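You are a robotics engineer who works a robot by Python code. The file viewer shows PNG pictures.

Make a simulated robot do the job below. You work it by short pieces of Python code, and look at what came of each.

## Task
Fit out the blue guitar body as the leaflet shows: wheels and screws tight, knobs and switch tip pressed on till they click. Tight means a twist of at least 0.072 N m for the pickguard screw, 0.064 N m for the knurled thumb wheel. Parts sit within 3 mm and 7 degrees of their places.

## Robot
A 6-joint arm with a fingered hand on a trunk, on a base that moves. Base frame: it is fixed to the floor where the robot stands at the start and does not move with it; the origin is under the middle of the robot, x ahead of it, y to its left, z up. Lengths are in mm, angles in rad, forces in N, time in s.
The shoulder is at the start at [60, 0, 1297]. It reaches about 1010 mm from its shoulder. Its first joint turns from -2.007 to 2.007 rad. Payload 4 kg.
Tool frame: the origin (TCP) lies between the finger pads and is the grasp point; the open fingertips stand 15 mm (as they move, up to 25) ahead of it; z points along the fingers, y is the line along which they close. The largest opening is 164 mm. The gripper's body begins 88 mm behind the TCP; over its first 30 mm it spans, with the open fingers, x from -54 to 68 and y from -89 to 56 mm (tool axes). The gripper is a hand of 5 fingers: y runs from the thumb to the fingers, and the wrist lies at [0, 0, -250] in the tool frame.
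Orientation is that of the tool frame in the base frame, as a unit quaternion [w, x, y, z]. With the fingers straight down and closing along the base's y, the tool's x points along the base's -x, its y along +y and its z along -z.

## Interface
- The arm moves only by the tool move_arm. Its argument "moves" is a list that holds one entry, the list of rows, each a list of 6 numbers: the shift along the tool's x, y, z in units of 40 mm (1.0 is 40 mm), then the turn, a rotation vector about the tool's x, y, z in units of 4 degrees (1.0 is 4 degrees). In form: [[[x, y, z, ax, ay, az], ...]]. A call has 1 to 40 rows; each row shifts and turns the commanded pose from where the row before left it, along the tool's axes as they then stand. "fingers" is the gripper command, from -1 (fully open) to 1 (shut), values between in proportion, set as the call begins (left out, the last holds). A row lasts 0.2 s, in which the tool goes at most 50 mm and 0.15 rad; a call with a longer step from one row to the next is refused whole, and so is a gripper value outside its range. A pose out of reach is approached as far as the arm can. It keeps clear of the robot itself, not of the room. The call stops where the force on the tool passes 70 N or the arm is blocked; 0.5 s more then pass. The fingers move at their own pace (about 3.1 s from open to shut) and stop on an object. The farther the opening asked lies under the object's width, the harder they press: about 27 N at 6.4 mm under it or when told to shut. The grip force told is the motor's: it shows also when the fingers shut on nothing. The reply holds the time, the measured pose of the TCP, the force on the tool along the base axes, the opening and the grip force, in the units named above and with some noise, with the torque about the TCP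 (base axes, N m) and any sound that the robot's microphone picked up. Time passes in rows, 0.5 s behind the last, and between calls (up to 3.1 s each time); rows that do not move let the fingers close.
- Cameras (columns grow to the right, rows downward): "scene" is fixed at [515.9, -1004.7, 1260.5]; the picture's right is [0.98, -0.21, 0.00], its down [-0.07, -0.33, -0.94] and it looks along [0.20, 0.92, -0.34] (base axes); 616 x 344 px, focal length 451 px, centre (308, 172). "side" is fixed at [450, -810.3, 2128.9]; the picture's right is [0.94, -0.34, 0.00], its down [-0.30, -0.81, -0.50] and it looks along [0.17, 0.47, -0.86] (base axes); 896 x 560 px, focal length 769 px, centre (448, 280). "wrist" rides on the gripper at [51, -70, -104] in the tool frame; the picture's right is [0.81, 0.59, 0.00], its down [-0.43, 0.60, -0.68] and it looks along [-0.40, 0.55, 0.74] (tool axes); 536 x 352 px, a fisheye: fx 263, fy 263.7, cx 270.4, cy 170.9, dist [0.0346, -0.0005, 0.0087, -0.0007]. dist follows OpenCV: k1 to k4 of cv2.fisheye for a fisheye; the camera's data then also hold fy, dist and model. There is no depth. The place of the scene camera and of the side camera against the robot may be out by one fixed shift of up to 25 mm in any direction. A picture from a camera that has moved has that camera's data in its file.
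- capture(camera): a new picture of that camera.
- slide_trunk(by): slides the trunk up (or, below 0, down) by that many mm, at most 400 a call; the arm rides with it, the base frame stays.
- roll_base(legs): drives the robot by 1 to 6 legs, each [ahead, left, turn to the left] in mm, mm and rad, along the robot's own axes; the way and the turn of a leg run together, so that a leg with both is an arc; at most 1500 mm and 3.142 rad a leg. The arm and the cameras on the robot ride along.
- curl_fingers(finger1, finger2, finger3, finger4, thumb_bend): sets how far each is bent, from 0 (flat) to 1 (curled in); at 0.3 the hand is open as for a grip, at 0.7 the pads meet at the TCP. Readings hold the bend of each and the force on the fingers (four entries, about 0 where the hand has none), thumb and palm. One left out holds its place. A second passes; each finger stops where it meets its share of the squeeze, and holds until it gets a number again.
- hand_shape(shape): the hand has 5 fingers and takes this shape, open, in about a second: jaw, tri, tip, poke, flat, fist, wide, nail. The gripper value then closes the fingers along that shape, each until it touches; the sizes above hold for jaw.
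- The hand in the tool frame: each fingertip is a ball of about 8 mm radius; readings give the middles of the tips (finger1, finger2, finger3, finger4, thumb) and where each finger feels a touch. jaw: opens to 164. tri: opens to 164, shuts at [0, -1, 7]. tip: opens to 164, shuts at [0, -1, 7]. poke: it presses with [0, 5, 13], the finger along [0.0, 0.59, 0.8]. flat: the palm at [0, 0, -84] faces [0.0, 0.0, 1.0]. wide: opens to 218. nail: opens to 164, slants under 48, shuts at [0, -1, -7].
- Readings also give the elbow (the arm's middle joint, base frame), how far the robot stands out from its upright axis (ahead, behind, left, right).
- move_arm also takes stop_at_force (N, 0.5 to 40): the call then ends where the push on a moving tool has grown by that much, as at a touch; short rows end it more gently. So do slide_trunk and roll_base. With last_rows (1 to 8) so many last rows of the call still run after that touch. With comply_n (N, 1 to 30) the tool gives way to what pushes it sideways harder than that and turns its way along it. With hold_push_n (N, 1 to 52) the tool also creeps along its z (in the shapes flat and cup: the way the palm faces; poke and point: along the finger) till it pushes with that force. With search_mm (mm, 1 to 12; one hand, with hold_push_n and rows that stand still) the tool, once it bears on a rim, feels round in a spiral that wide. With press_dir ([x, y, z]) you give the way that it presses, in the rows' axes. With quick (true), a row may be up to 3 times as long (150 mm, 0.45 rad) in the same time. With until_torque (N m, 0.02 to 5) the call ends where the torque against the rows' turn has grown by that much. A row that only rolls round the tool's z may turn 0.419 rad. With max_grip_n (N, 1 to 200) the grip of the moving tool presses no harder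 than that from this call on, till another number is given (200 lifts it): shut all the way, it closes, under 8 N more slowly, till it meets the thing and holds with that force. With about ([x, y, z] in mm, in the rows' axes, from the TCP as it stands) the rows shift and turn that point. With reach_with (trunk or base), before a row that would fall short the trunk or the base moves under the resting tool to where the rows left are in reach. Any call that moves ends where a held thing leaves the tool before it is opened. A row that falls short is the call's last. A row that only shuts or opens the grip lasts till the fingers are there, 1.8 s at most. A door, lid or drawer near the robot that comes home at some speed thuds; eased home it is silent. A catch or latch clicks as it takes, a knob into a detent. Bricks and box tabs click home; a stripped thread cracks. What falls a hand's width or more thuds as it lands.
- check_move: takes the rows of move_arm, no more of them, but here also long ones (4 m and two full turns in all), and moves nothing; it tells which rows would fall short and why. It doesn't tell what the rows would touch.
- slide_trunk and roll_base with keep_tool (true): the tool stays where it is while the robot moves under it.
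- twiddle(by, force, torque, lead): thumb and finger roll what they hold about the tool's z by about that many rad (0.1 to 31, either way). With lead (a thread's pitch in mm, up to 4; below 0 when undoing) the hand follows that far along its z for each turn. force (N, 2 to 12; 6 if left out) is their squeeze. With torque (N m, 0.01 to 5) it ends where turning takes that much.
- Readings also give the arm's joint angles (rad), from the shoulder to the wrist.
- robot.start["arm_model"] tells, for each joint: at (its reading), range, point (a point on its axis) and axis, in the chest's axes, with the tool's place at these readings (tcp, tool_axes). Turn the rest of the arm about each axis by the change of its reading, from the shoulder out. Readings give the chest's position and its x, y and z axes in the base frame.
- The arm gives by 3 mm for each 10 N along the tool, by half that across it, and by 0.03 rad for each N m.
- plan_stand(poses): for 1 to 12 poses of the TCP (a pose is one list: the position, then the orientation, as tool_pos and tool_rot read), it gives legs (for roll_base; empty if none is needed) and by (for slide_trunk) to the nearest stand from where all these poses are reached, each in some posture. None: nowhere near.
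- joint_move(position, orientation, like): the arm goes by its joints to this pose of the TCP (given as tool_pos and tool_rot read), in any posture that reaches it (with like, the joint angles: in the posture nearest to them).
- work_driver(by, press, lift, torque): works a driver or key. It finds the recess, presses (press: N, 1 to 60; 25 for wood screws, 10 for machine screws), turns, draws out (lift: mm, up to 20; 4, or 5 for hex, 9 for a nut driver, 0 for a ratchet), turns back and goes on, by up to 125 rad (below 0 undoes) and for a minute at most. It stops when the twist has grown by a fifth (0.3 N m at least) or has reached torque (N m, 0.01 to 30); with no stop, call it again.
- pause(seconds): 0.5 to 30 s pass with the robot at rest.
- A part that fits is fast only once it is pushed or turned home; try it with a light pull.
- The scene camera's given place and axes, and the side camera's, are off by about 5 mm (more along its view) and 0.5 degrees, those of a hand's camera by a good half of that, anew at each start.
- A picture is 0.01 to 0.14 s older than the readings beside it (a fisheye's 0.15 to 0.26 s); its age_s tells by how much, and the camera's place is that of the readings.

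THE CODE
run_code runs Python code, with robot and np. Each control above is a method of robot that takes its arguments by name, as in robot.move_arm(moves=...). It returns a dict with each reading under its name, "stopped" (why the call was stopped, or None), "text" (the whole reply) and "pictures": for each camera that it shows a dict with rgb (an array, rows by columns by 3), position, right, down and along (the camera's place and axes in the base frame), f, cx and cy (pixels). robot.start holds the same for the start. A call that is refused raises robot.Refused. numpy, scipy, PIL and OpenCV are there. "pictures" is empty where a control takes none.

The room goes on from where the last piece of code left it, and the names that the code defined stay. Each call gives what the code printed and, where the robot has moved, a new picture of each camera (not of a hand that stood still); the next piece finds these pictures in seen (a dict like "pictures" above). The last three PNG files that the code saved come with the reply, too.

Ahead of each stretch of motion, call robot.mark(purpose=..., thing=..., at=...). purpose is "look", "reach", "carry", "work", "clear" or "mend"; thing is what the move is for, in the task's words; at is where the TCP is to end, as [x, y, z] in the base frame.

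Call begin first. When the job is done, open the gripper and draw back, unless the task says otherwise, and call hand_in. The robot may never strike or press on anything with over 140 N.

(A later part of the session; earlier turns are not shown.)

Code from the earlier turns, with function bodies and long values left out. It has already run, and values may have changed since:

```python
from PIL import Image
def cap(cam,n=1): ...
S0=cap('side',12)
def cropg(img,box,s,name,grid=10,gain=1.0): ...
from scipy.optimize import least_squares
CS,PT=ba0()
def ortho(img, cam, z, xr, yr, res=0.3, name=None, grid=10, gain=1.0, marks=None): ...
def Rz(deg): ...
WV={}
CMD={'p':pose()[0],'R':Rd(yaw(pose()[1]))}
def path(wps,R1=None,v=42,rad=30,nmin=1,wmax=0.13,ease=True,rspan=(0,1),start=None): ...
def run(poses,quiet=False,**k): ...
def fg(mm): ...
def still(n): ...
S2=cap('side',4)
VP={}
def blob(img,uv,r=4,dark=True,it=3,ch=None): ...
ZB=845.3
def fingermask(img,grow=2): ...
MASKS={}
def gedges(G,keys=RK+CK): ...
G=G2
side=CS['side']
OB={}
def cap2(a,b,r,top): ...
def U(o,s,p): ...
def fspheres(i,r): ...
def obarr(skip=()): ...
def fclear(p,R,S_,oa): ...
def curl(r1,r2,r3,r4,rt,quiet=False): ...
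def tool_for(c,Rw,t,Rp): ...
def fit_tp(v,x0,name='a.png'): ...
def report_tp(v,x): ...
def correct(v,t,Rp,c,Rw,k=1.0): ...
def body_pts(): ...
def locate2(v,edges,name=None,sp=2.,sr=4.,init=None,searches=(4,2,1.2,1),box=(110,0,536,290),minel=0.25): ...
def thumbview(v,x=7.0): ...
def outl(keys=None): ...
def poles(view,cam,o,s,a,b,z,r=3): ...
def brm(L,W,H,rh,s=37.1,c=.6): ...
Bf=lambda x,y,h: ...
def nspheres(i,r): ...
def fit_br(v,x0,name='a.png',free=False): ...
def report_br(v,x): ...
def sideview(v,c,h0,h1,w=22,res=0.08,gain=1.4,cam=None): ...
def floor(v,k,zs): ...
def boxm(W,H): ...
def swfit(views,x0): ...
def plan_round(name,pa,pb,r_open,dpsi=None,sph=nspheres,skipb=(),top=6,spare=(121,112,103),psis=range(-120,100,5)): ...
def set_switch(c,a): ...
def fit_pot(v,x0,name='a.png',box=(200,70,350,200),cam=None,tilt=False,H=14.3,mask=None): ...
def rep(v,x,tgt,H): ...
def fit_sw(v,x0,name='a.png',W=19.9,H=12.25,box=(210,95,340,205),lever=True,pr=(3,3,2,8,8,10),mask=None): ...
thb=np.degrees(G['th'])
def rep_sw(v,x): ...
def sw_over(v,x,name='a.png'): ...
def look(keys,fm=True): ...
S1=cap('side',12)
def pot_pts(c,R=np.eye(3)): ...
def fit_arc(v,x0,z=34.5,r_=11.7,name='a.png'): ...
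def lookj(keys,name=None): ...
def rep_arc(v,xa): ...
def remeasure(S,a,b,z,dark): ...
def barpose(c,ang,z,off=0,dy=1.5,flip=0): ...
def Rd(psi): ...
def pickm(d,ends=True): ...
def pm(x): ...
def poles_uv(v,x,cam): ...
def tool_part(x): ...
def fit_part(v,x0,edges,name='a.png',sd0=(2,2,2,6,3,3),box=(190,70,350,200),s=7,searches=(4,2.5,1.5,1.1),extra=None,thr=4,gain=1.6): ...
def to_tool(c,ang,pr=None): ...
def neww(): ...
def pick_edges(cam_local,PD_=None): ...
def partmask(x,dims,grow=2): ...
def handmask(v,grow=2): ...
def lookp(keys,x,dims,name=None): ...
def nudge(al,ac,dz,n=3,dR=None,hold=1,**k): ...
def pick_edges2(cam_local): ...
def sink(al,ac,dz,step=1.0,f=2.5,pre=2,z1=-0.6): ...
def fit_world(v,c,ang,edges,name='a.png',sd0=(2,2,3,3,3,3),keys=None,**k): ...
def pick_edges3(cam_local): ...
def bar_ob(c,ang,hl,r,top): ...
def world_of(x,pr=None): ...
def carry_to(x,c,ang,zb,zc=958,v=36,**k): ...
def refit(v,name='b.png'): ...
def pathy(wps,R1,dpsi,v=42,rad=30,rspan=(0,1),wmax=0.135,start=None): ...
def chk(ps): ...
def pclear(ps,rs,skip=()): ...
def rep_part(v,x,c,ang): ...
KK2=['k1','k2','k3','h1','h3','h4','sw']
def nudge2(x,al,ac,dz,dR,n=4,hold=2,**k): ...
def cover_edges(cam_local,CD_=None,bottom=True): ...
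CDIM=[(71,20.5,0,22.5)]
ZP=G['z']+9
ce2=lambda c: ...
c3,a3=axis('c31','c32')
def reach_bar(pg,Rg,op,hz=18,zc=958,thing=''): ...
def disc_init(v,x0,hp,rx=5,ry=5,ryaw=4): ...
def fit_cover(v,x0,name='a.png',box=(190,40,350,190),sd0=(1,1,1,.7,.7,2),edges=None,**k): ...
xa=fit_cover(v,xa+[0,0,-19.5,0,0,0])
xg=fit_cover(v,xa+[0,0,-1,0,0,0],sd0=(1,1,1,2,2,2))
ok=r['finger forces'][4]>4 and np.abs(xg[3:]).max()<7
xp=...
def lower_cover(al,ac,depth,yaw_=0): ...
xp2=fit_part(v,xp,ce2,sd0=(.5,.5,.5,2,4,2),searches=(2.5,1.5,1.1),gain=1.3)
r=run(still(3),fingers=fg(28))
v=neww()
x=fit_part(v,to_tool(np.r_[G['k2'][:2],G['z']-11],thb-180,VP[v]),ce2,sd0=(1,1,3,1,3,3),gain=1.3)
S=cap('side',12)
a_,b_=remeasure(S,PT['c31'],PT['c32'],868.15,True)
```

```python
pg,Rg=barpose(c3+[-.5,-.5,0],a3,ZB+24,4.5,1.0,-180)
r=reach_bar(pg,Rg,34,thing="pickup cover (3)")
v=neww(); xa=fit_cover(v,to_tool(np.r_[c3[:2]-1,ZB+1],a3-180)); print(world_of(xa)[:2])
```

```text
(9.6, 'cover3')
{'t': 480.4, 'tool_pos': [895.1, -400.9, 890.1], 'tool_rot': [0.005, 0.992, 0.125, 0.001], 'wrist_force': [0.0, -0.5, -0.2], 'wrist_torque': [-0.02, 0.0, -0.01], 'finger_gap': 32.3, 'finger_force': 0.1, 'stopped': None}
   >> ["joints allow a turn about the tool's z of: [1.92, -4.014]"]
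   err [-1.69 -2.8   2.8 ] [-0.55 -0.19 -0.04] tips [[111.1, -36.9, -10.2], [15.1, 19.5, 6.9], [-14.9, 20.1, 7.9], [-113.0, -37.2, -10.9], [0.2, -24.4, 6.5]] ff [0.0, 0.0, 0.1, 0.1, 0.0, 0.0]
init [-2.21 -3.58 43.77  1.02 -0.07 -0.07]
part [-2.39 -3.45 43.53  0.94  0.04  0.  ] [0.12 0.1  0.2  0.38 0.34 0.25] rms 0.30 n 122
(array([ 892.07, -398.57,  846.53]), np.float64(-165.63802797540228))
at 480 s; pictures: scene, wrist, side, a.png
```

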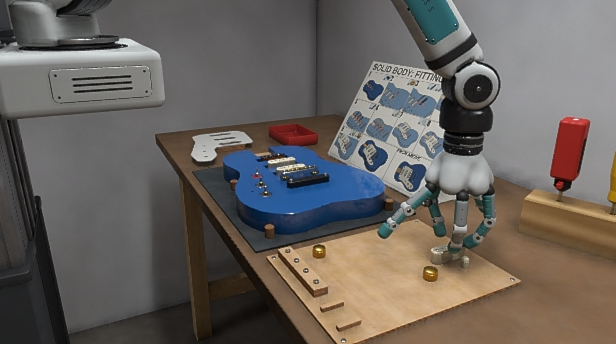

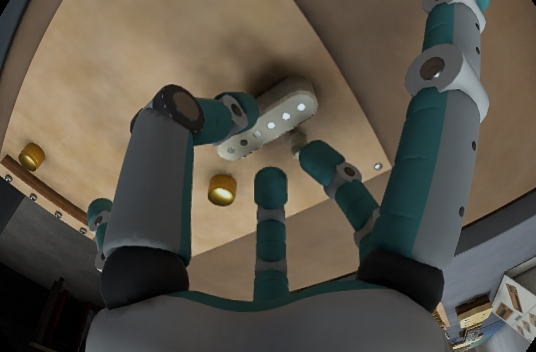

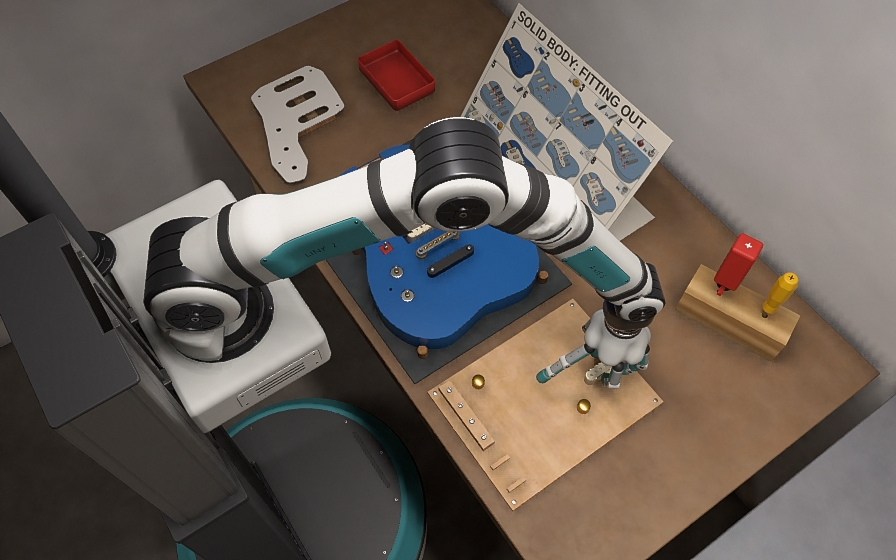

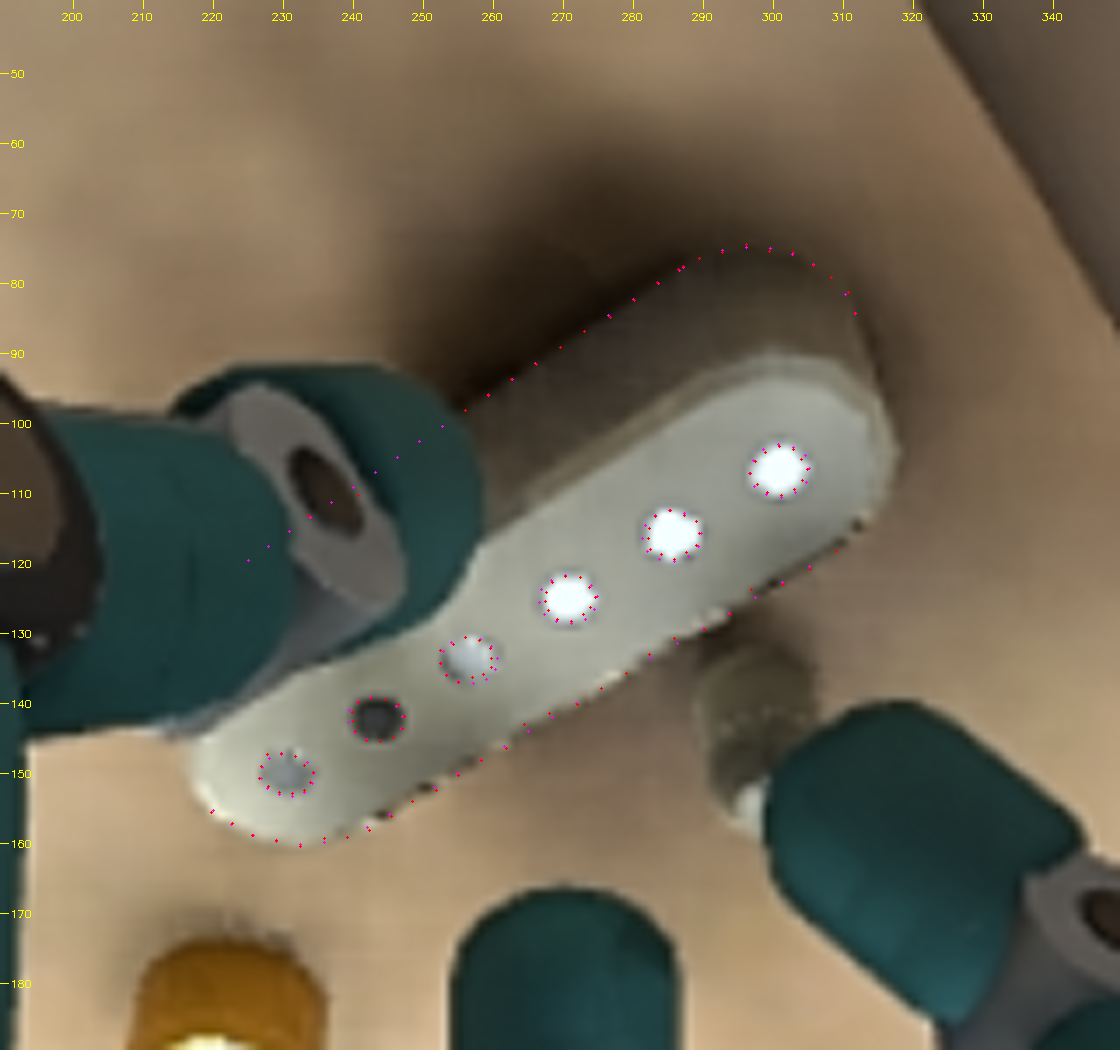

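```python
p1=CMD['p']+CMD['R']@[1.0,-0.9,0]; ps=path([p1+[0,0,-4],p1+[0,0,-17.8]],CMD['R'],v=4.5,rad=3)
r=run(ps+[ps[-1]],stop_at_force=3)
v=neww(); xa=fit_cover(v,xa+[-1,1,-19,0,0,0])
```

```text
{'t': 482.4, 'tool_pos': [894.9, -398.4, 872.1], 'tool_rot': [0.005, 0.992, 0.125, 0.001], 'wrist_force': [0.2, 0.7, 0.4], 'wrist_torque': [0.0, 0.04, 0.01], 'finger_gap': 32.3, 'finger_force': 0.1, 'stopped': None}
   >> ["joints allow a turn about the tool's z of: [1.92, -4.014]"]
   err [-2.64 -1.42  2.6 ] [-0.55 -0.19 -0.04] tips [[111.1, -36.9, -10.2], [15.1, 19.5, 6.9], [-14.9, 20.1, 7.9], [-113.0, -37.2, -10.9], [0.2, -24.4, 6.5]] ff [0.0, 0.1, 0.0, 0.0, 0.0, 0.0]
init [-3.19 -0.25 24.53  0.94  0.04 -1.  ]
part [-3.23 -0.44 24.68  1.22 -0.34 -0.18] [0.12 0.1  0.17 0.38 0.33 0.26] rms 0.32 n 118
at 482 s; pictures: scene, wrist, side, a.png
```

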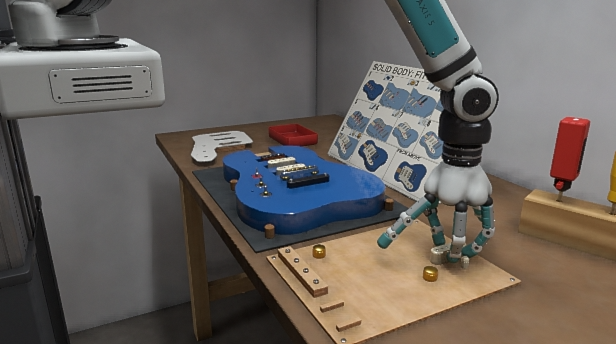

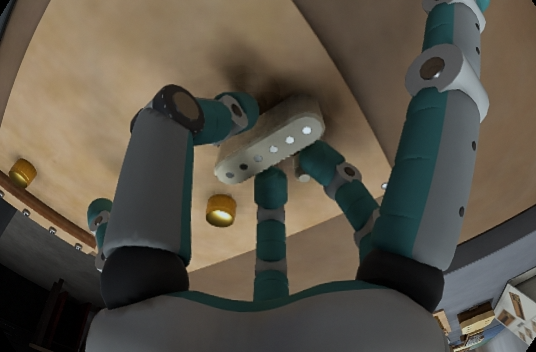

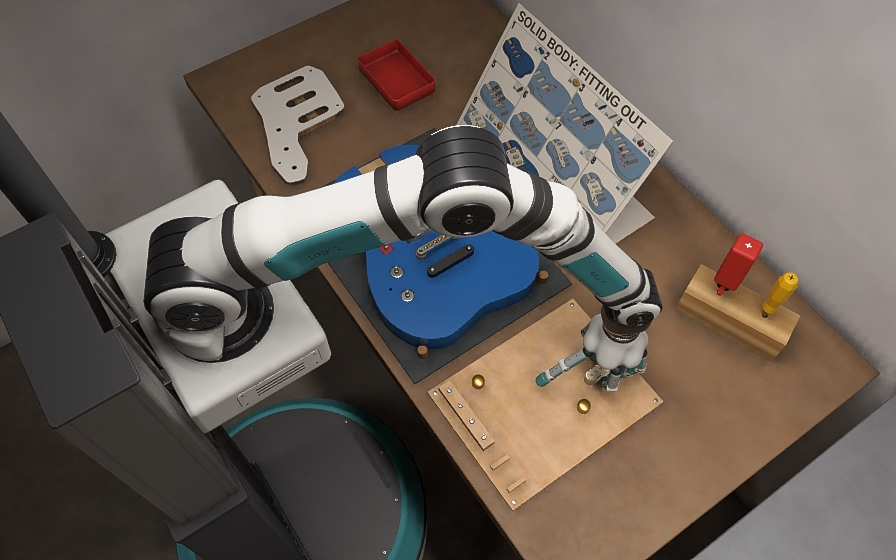

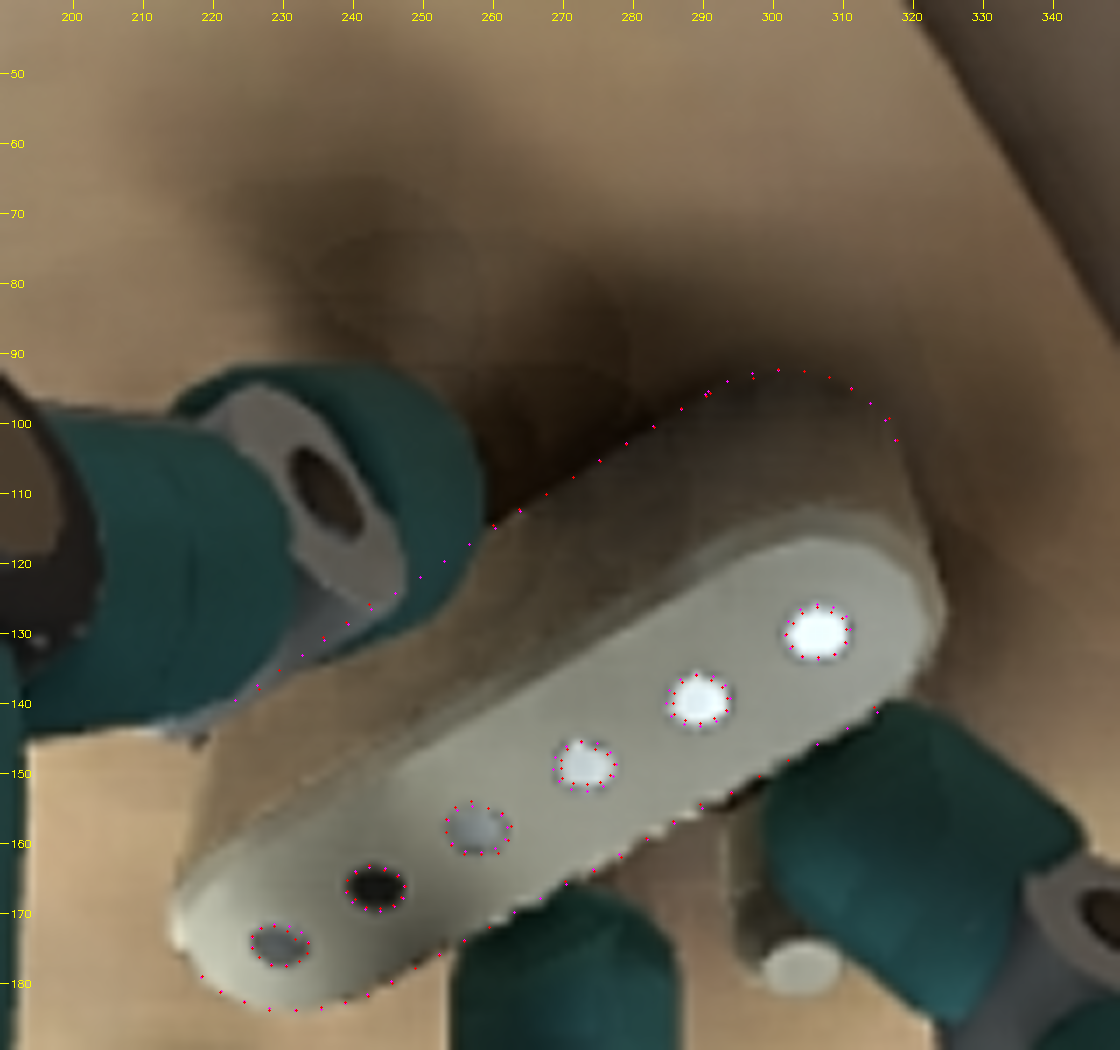

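```python
r=run(still(6),fingers=1,max_grip_n=6)
r=curl(0,None,None,0,None)
v=neww(); xg=fit_cover(v,xa+[0,0,-.5,0,0,0],sd0=(1,1,1,2,2,2))
ok=r['finger forces'][4]>4 and np.abs(xg[3:]).max()<7
if ok:
    robot.mark(purpose="carry",thing="pickup cover (3)",at=[*G['k1'][:2],908])
    r=carry_to(xg,G['k1'],thb-180,ZP+5,zc=960,v=40)
    v=lookp(KK2,xg,CDIM); xp=fit_part(v,xg,cover_edges,sd0=(.5,.5,.3,2,2,2),searches=(2.5,1.5,1.1),name='b.png',gain=1.3); rep_part(v,xp,G['k1'],thb)
```

```text
{'t': 484.5, 'tool_pos': [895.0, -398.4, 872.2], 'tool_rot': [0.005, 0.992, 0.125, 0.001], 'wrist_force': [-0.3, 0.0, 0.3], 'wrist_torque': [-0.01, -0.02, 0.0], 'finger_gap': 18.4, 'finger_force': 5.9, 'stopped': None}
   >> ['mean force: [-0.2, -0.24, 0.11]', 'touch: [-, [10.0, 8.2, 6.5], [-9.6, 8.7, 6.8], -, [0.5, -12.0, 6.5]]', "joints allow a turn about the tool's z of: [1.92, -4.014]"]
   err [-2.54 -1.42  2.7 ] [-0.55 -0.19 -0.04] tips [[95.2, -31.3, 1.4], [9.3, 14.1, 6.9], [-10.3, 14.2, 5.9], [-94.1, -29.7, 4.2], [0.6, -18.2, 7.0]] ff [0.0, 3.4, 3.7, 0.0, 7.0, 0.1]
{'t': 485.5, 'tool_pos': [895.0, -398.4, 872.3], 'tool_rot': [0.005, 0.992, 0.125, 0.001], 'wrist_force': [0.7, 0.5, 0.7], 'wrist_torque': [-0.02, -0.01, 0.0], 'finger_gap': 86.9, 'finger_force': 6.1, 'stopped': None}
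   >> ['mean force: [-0.05, 0.38, 0.05]', 'touch: [-, [9.7, 8.5, 6.6], [-8.9, 8.2, 7.4], -, [-0.4, -12.8, 7.0]]']
   r [105.37  16.89  17.54 103.09  18.21] z [-0.9  6.9  5.9  0.2  7. ] ff [0.1, 3.3, 2.9, 0.0, 6.1, 0.1] [0.17, 0.66, 0.66, 0.18, 0.66]
init [-3.03 -2.64 24.18  1.22 -0.34 -0.18]
part [-3.47 -1.35 24.99 -2.28 -0.53  0.31] [0.15 0.11 0.2  0.47 0.41 0.29] rms 0.34 n 107
{'t': 490.7, 'tool_pos': [663.3, 73.3, 927.1], 'tool_rot': [-0.008, 0.992, 0.125, 0.002], 'wrist_force': [0.6, 0.0, 0.0], 'wrist_torque': [0.01, 0.02, 0.03], 'finger_gap': 99.3, 'finger_force': 6.1, 'stopped': None}
   >> ['touch: [-, [9.6, 9.0, 6.7], [-9.7, 7.8, 6.8], -, [-0.2, -13.5, 6.6]]', "joints allow a turn about the tool's z of: [0.873, -5.061]"]
   err [-1.06 -0.38 -1.98] [-0.4  -0.14 -0.23] tips [[112.2, -35.3, -11.4], [9.3, 14.1, 6.9], [-10.3, 14.2, 5.9], [-109.5, -34.8, -9.5], [0.6, -18.2, 7.0]] ff [0.0, 3.2, 2.9, 0.0, 6.1, 0.1]
locate w139 [-0.6   0.12 -0.08 -0.21  1.01  3.32] [0.08 0.11 0.25 1.62 1.38 0.81] rms 0.33 n 97
part [-3.22 -1.32 24.85 -3.27 -3.15  1.04] [0.1  0.1  0.15 0.48 0.35 0.28] rms 0.34 n 100
offset along/across/up [-1.43 -0.05 12.07] roll/pitch/yaw [-0.99  1.53 -0.45] | lag [-1.12 -0.1  -1.98]
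at 491 s; pictures: scene, wrist, side, a.png, b.png
```

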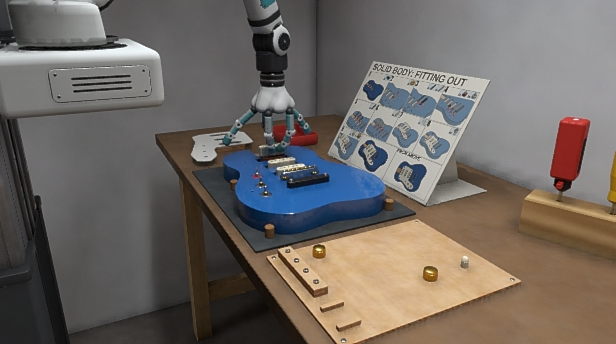

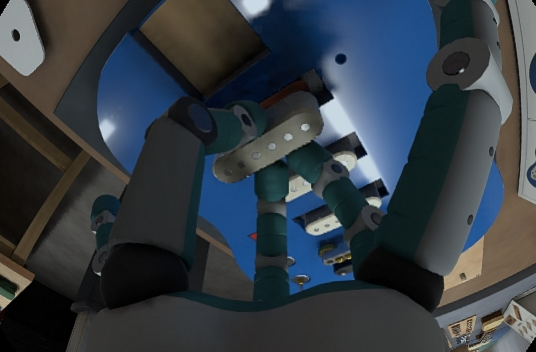

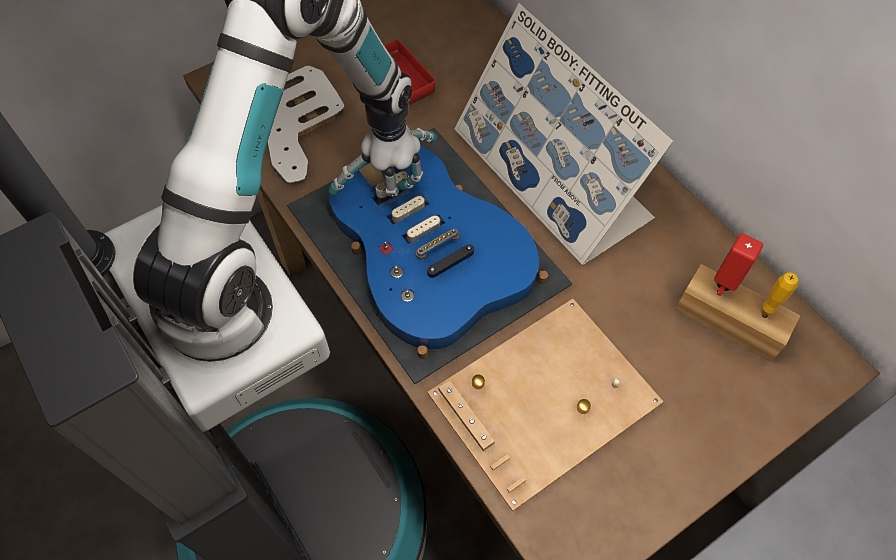

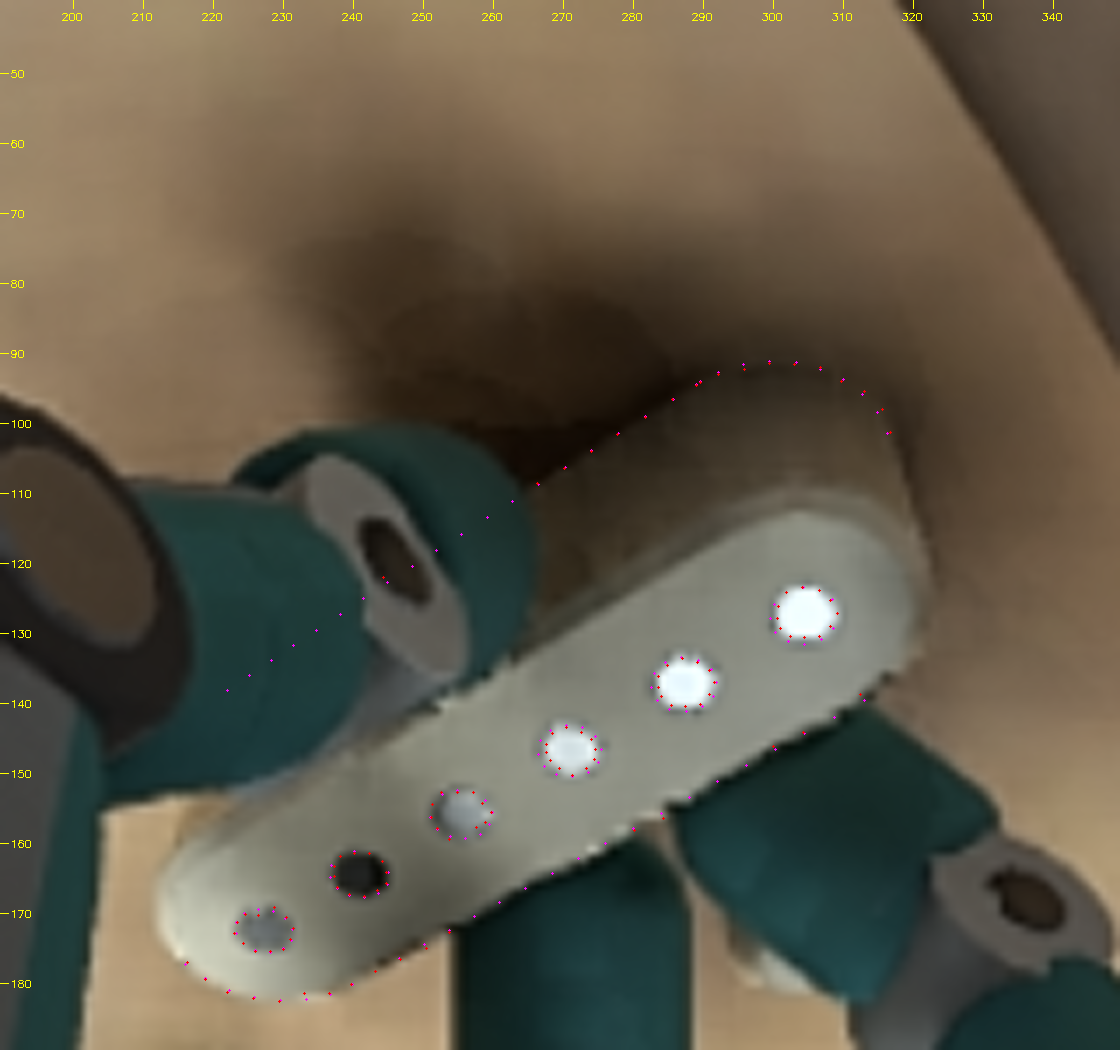

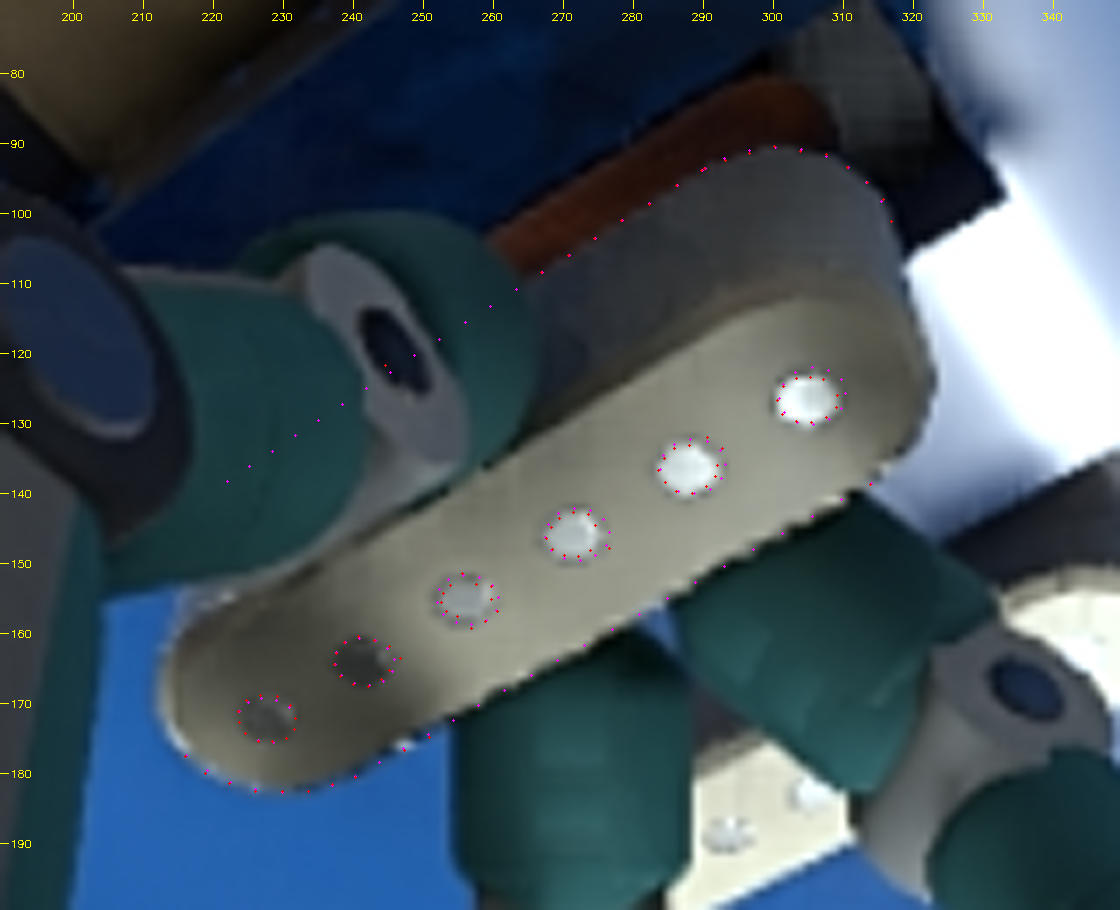

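```python
r=lower_cover(0.3,0.0,19.5,0.2)
v=lookp(KK2,xp,CDIM); xp2=fit_part(v,xp,ce2,sd0=(.5,.5,.5,2,4,2),searches=(2.5,1.5,1.1),gain=1.3); o,w=rep_part(v,xp2,G['k1'],thb)
if not r['stopped'] and o[2]<-4:
    robot.mark(purpose="clear",thing="pickup cover (3)",at=(CMD['p']+[0,0,40]).tolist())
    r=run(still(3),fingers=fg(28))
    v=neww(); MASKS[v]=fingermask(WV[v]['f32'])|handmask(v)|partmask(xp+[0,0,6,0,0,0],CDIM,4); locate2(v,gedges(G,KK2))
    x=fit_part(v,to_tool(np.r_[G['k1'][:2],G['z']-11],thb-180,VP[v]),ce2,sd0=(1,1,3,1,3,3),gain=1.3,name='b.png'); rep_part(v,x,G['k1'],thb)
```

```text
{'t': 493.7, 'tool_pos': [664.0, 74.9, 909.7], 'tool_rot': [-0.008, 0.992, 0.125, 0.002], 'wrist_force': [-1.3, -0.3, -0.2], 'wrist_torque': [-0.01, 0.02, -0.03], 'finger_gap': 99.3, 'finger_force': 6.5, 'stopped': None}
   >> ['touch: [-, [10.1, 8.4, 7.0], [-10.2, 8.4, 6.5], -, [-0.6, -12.6, 6.4]]', "joints allow a turn about the tool's z of: [0.873, -5.061]"]
   err [-0.65  1.15  0.12] [-0.4  -0.14 -0.43] tips [[112.2, -35.3, -11.4], [9.3, 14.1, 6.9], [-10.3, 14.2, 5.9], [-109.5, -34.8, -9.5], [0.6, -18.2, 7.0]] ff [0.0, 3.2, 2.9, 0.0, 6.0, 0.0]
locate w140 [-0.05 -1.4  -0.13 -1.48  1.45  1.28] [0.08 0.2  0.25 1.59 1.39 0.94] rms 0.30 n 77
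part [-3.54 -1.16 25.09 -3.82 -3.89  0.77] [0.25 0.27 0.31 0.98 0.6  0.41] rms 0.37 n 83
offset along/across/up [-0.54 -0.46 -5.63] roll/pitch/yaw [-1.37  1.99 -0.42] | lag [-0.35  1.27  0.12]
{'t': 495.3, 'tool_pos': [664.0, 74.0, 909.1], 'tool_rot': [-0.008, 0.992, 0.125, 0.002], 'wrist_force': [0.2, -0.1, 0.1], 'wrist_torque': [-0.01, -0.01, 0.0], 'finger_gap': 27.0, 'finger_force': 0.1, 'stopped': None}
   >> ['mean force: [-0.02, -0.14, -0.2]', "joints allow a turn about the tool's z of: [0.873, -5.061]"]
   err [-0.65  0.25 -0.48] [-0.4  -0.14 -0.43] tips [[112.8, -37.4, -10.5], [12.7, 18.0, 7.3], [-13.2, 17.8, 7.2], [-111.4, -35.6, -10.3], [-0.4, -21.8, 6.7]] ff [0.0, 0.0, 0.0, 0.0, 0.0, 0.0]
locate w141 [-0.71 -1.   -0.52 -0.77  0.53  2.33] [0.09 0.18 0.26 1.6  1.39 1.05] rms 0.34 n 82
part [-3.53 -0.87 30.39 -1.48 -3.43  2.03] [0.4  0.38 0.52 0.68 0.86 0.57] rms 0.37 n 95
offset along/across/up [ -1.24  -0.97 -11.92] roll/pitch/yaw [ 0.    1.67 -1.07] | lag [-0.57  0.4  -0.48]
at 495 s; pictures: scene, wrist, side, a.png, b.png
```

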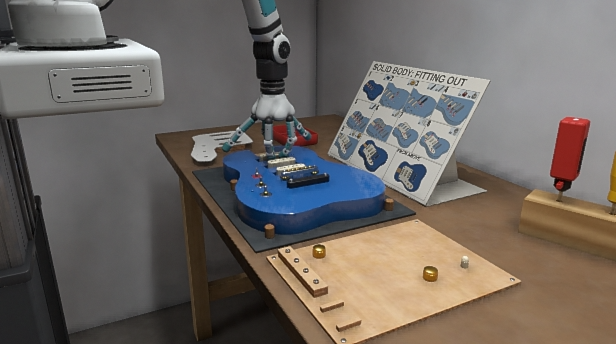

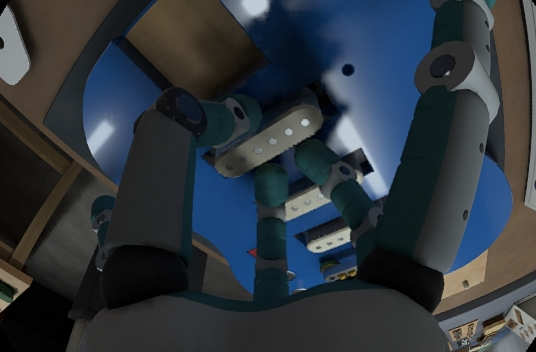

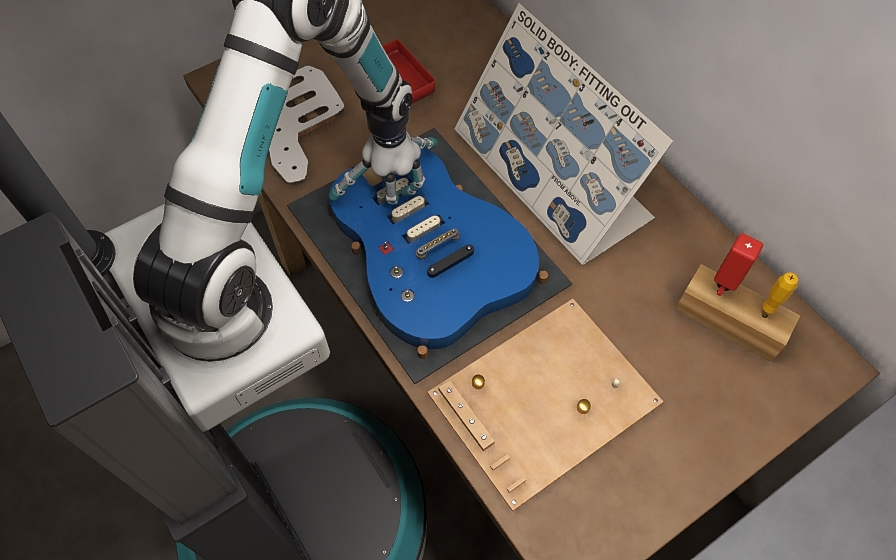

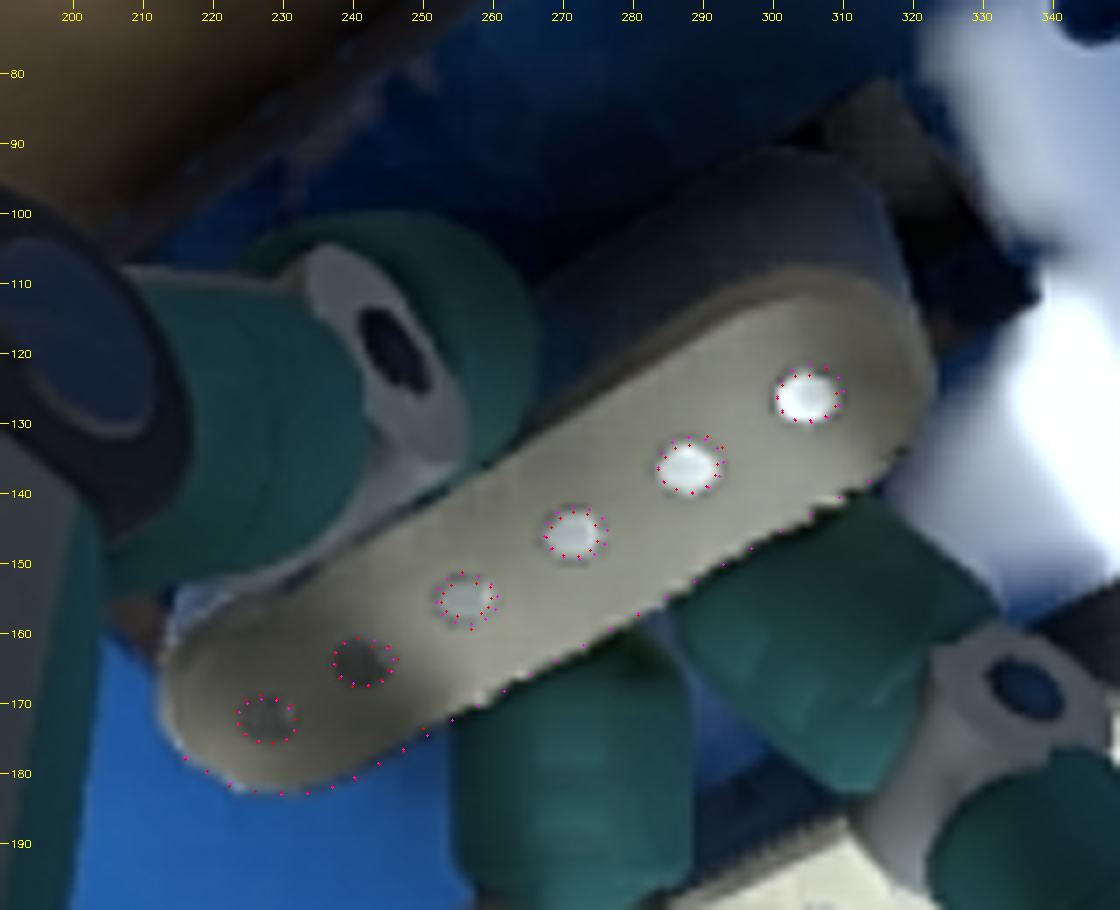

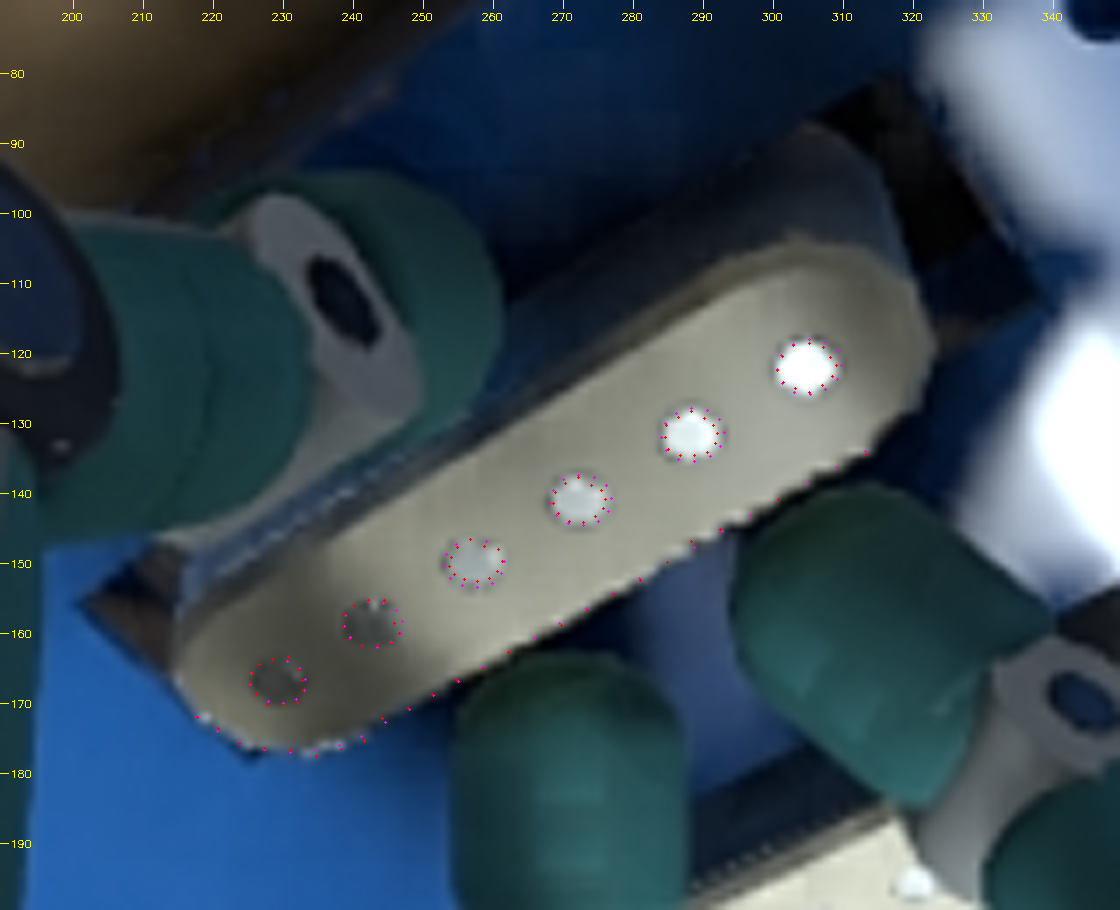

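```python
OB.pop('cover3'); OB['pk1']=bar_ob(G['k1'],thb,25.5,10.3,901.5)
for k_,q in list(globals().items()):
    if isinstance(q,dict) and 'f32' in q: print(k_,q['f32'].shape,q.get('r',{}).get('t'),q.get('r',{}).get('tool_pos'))
SC=cap('scene',16); cropg(SC['f32'],(180,115,270,175),12,'a.png',gain=1.2)
```

```text
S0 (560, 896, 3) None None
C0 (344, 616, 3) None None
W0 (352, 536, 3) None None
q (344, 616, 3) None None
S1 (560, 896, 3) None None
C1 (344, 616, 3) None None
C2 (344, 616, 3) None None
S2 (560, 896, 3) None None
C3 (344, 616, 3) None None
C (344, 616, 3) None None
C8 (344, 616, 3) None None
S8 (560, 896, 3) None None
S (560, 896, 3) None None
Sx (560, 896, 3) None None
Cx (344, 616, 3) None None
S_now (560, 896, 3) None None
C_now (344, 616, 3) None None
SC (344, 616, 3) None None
at 495 s; pictures: a.png
```

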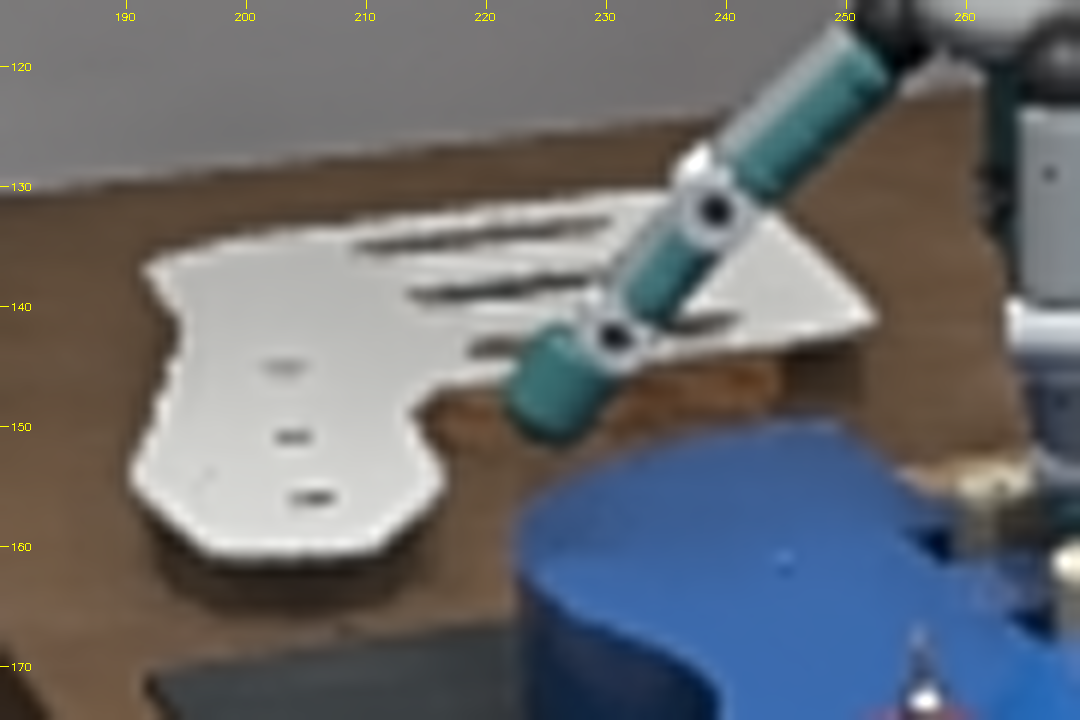

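```python
ims=[cropg(globals()[k]['f32'],(240,55,360,195),3,None,grid=0) for k in ('S0','S1','S2','S8','Sx','S_now')]
Image.fromarray(np.vstack([np.hstack(ims[:3]),np.hstack(ims[3:])])).save('a.png')
ims=[cropg(globals()[k]['f32'],(180,120,265,172),6,None,grid=0,gain=1.2) for k in ('C0','C1','C2','C3','C8','Cx')]
Image.fromarray(np.vstack([np.hstack(ims[:2]),np.hstack(ims[2:4]),np.hstack(ims[4:])])).save('b.png')
```

```text
at 495 s; pictures: a.png, b.png
```

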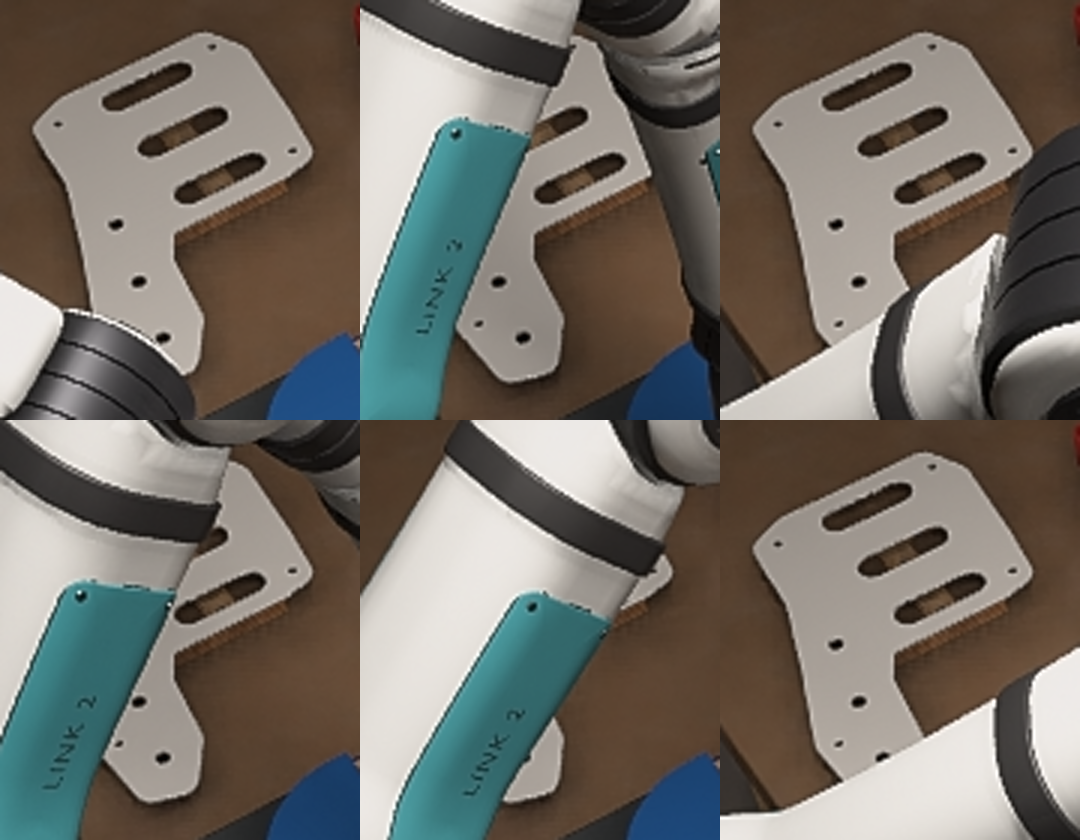

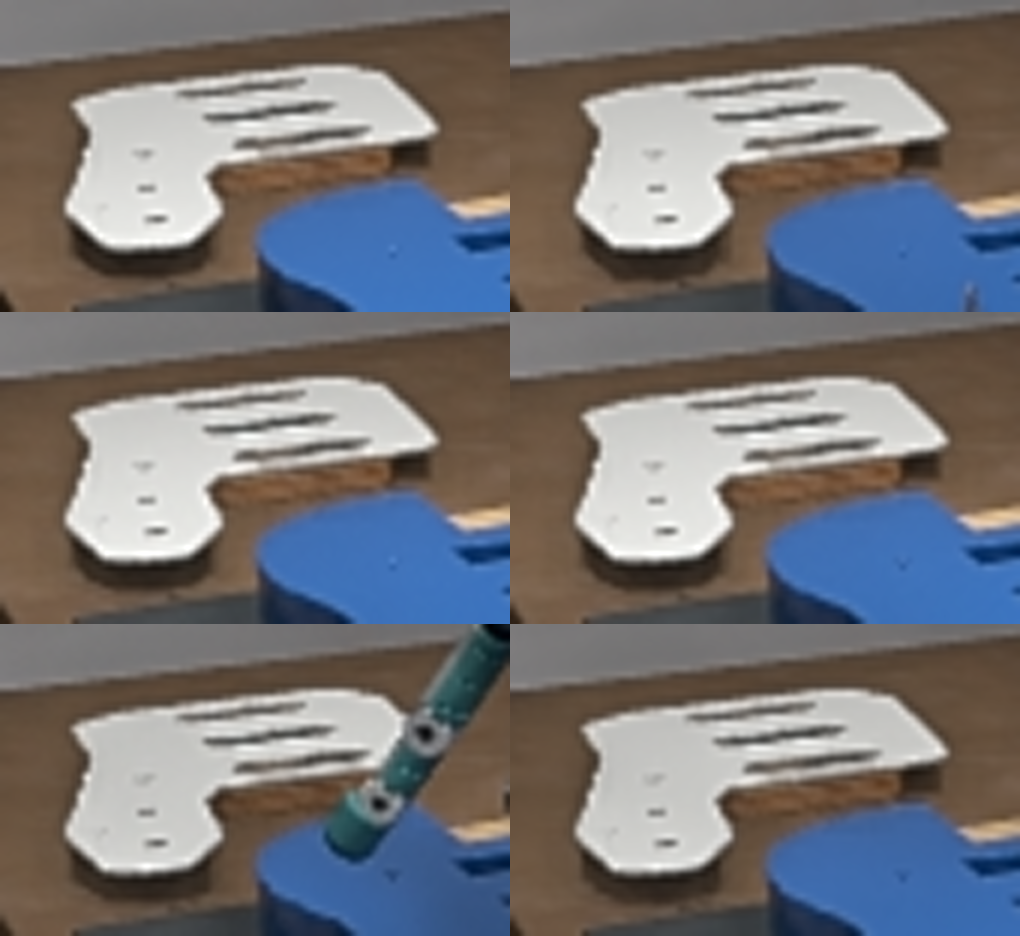

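```python
full=S2['f32'].copy(); yy,xx=np.mgrid[:560,:896]
m=(yy>150)&(xx>277+(yy-150)*-0.25)&(xx<330)&(yy<200); full[m]=S1['f32'][m]
m=(yy>110)&(yy<=150)&(xx>310)&(xx<360); full[m]=S0['f32'][m]
ortho(full,side,858,(440,660),(180,510),res=0.3,name='a.png',grid=20,gain=1.4);
obs={'h1':(58,124),'h2':(212,47),'h3':(293,151),'sw':(116,224),'pot1':(139,282),'pot2':(163,338),'h4':(119,324)}
uvg={k:blob(full,U((240,55),3,p),4 if k[0]=='h' else 5,dark=True) for k,p in obs.items()}
def f(x):
    return np.concatenate([side.proj(np.r_[Rz(x[2])[:2,:2]@(np.array(G[k][:2])-G['k2'][:2])+x[:2],x[3]])-uvg[k] for k in uvg])
s=least_squares(lambda x:np.r_[f(x),(x[3]-858)/3],[550,400,0,858]); print(s.x,s.fun.round(2))
```

```text
[554.86 404.57   0.05 858.08] [-0.13  0.17  0.23 -0.04 -0.17  0.11 -0.05 -0.06  0.09  0.05  0.07 -0.14 -0.02 -0.07  0.03]
at 495 s; pictures: a.png
```

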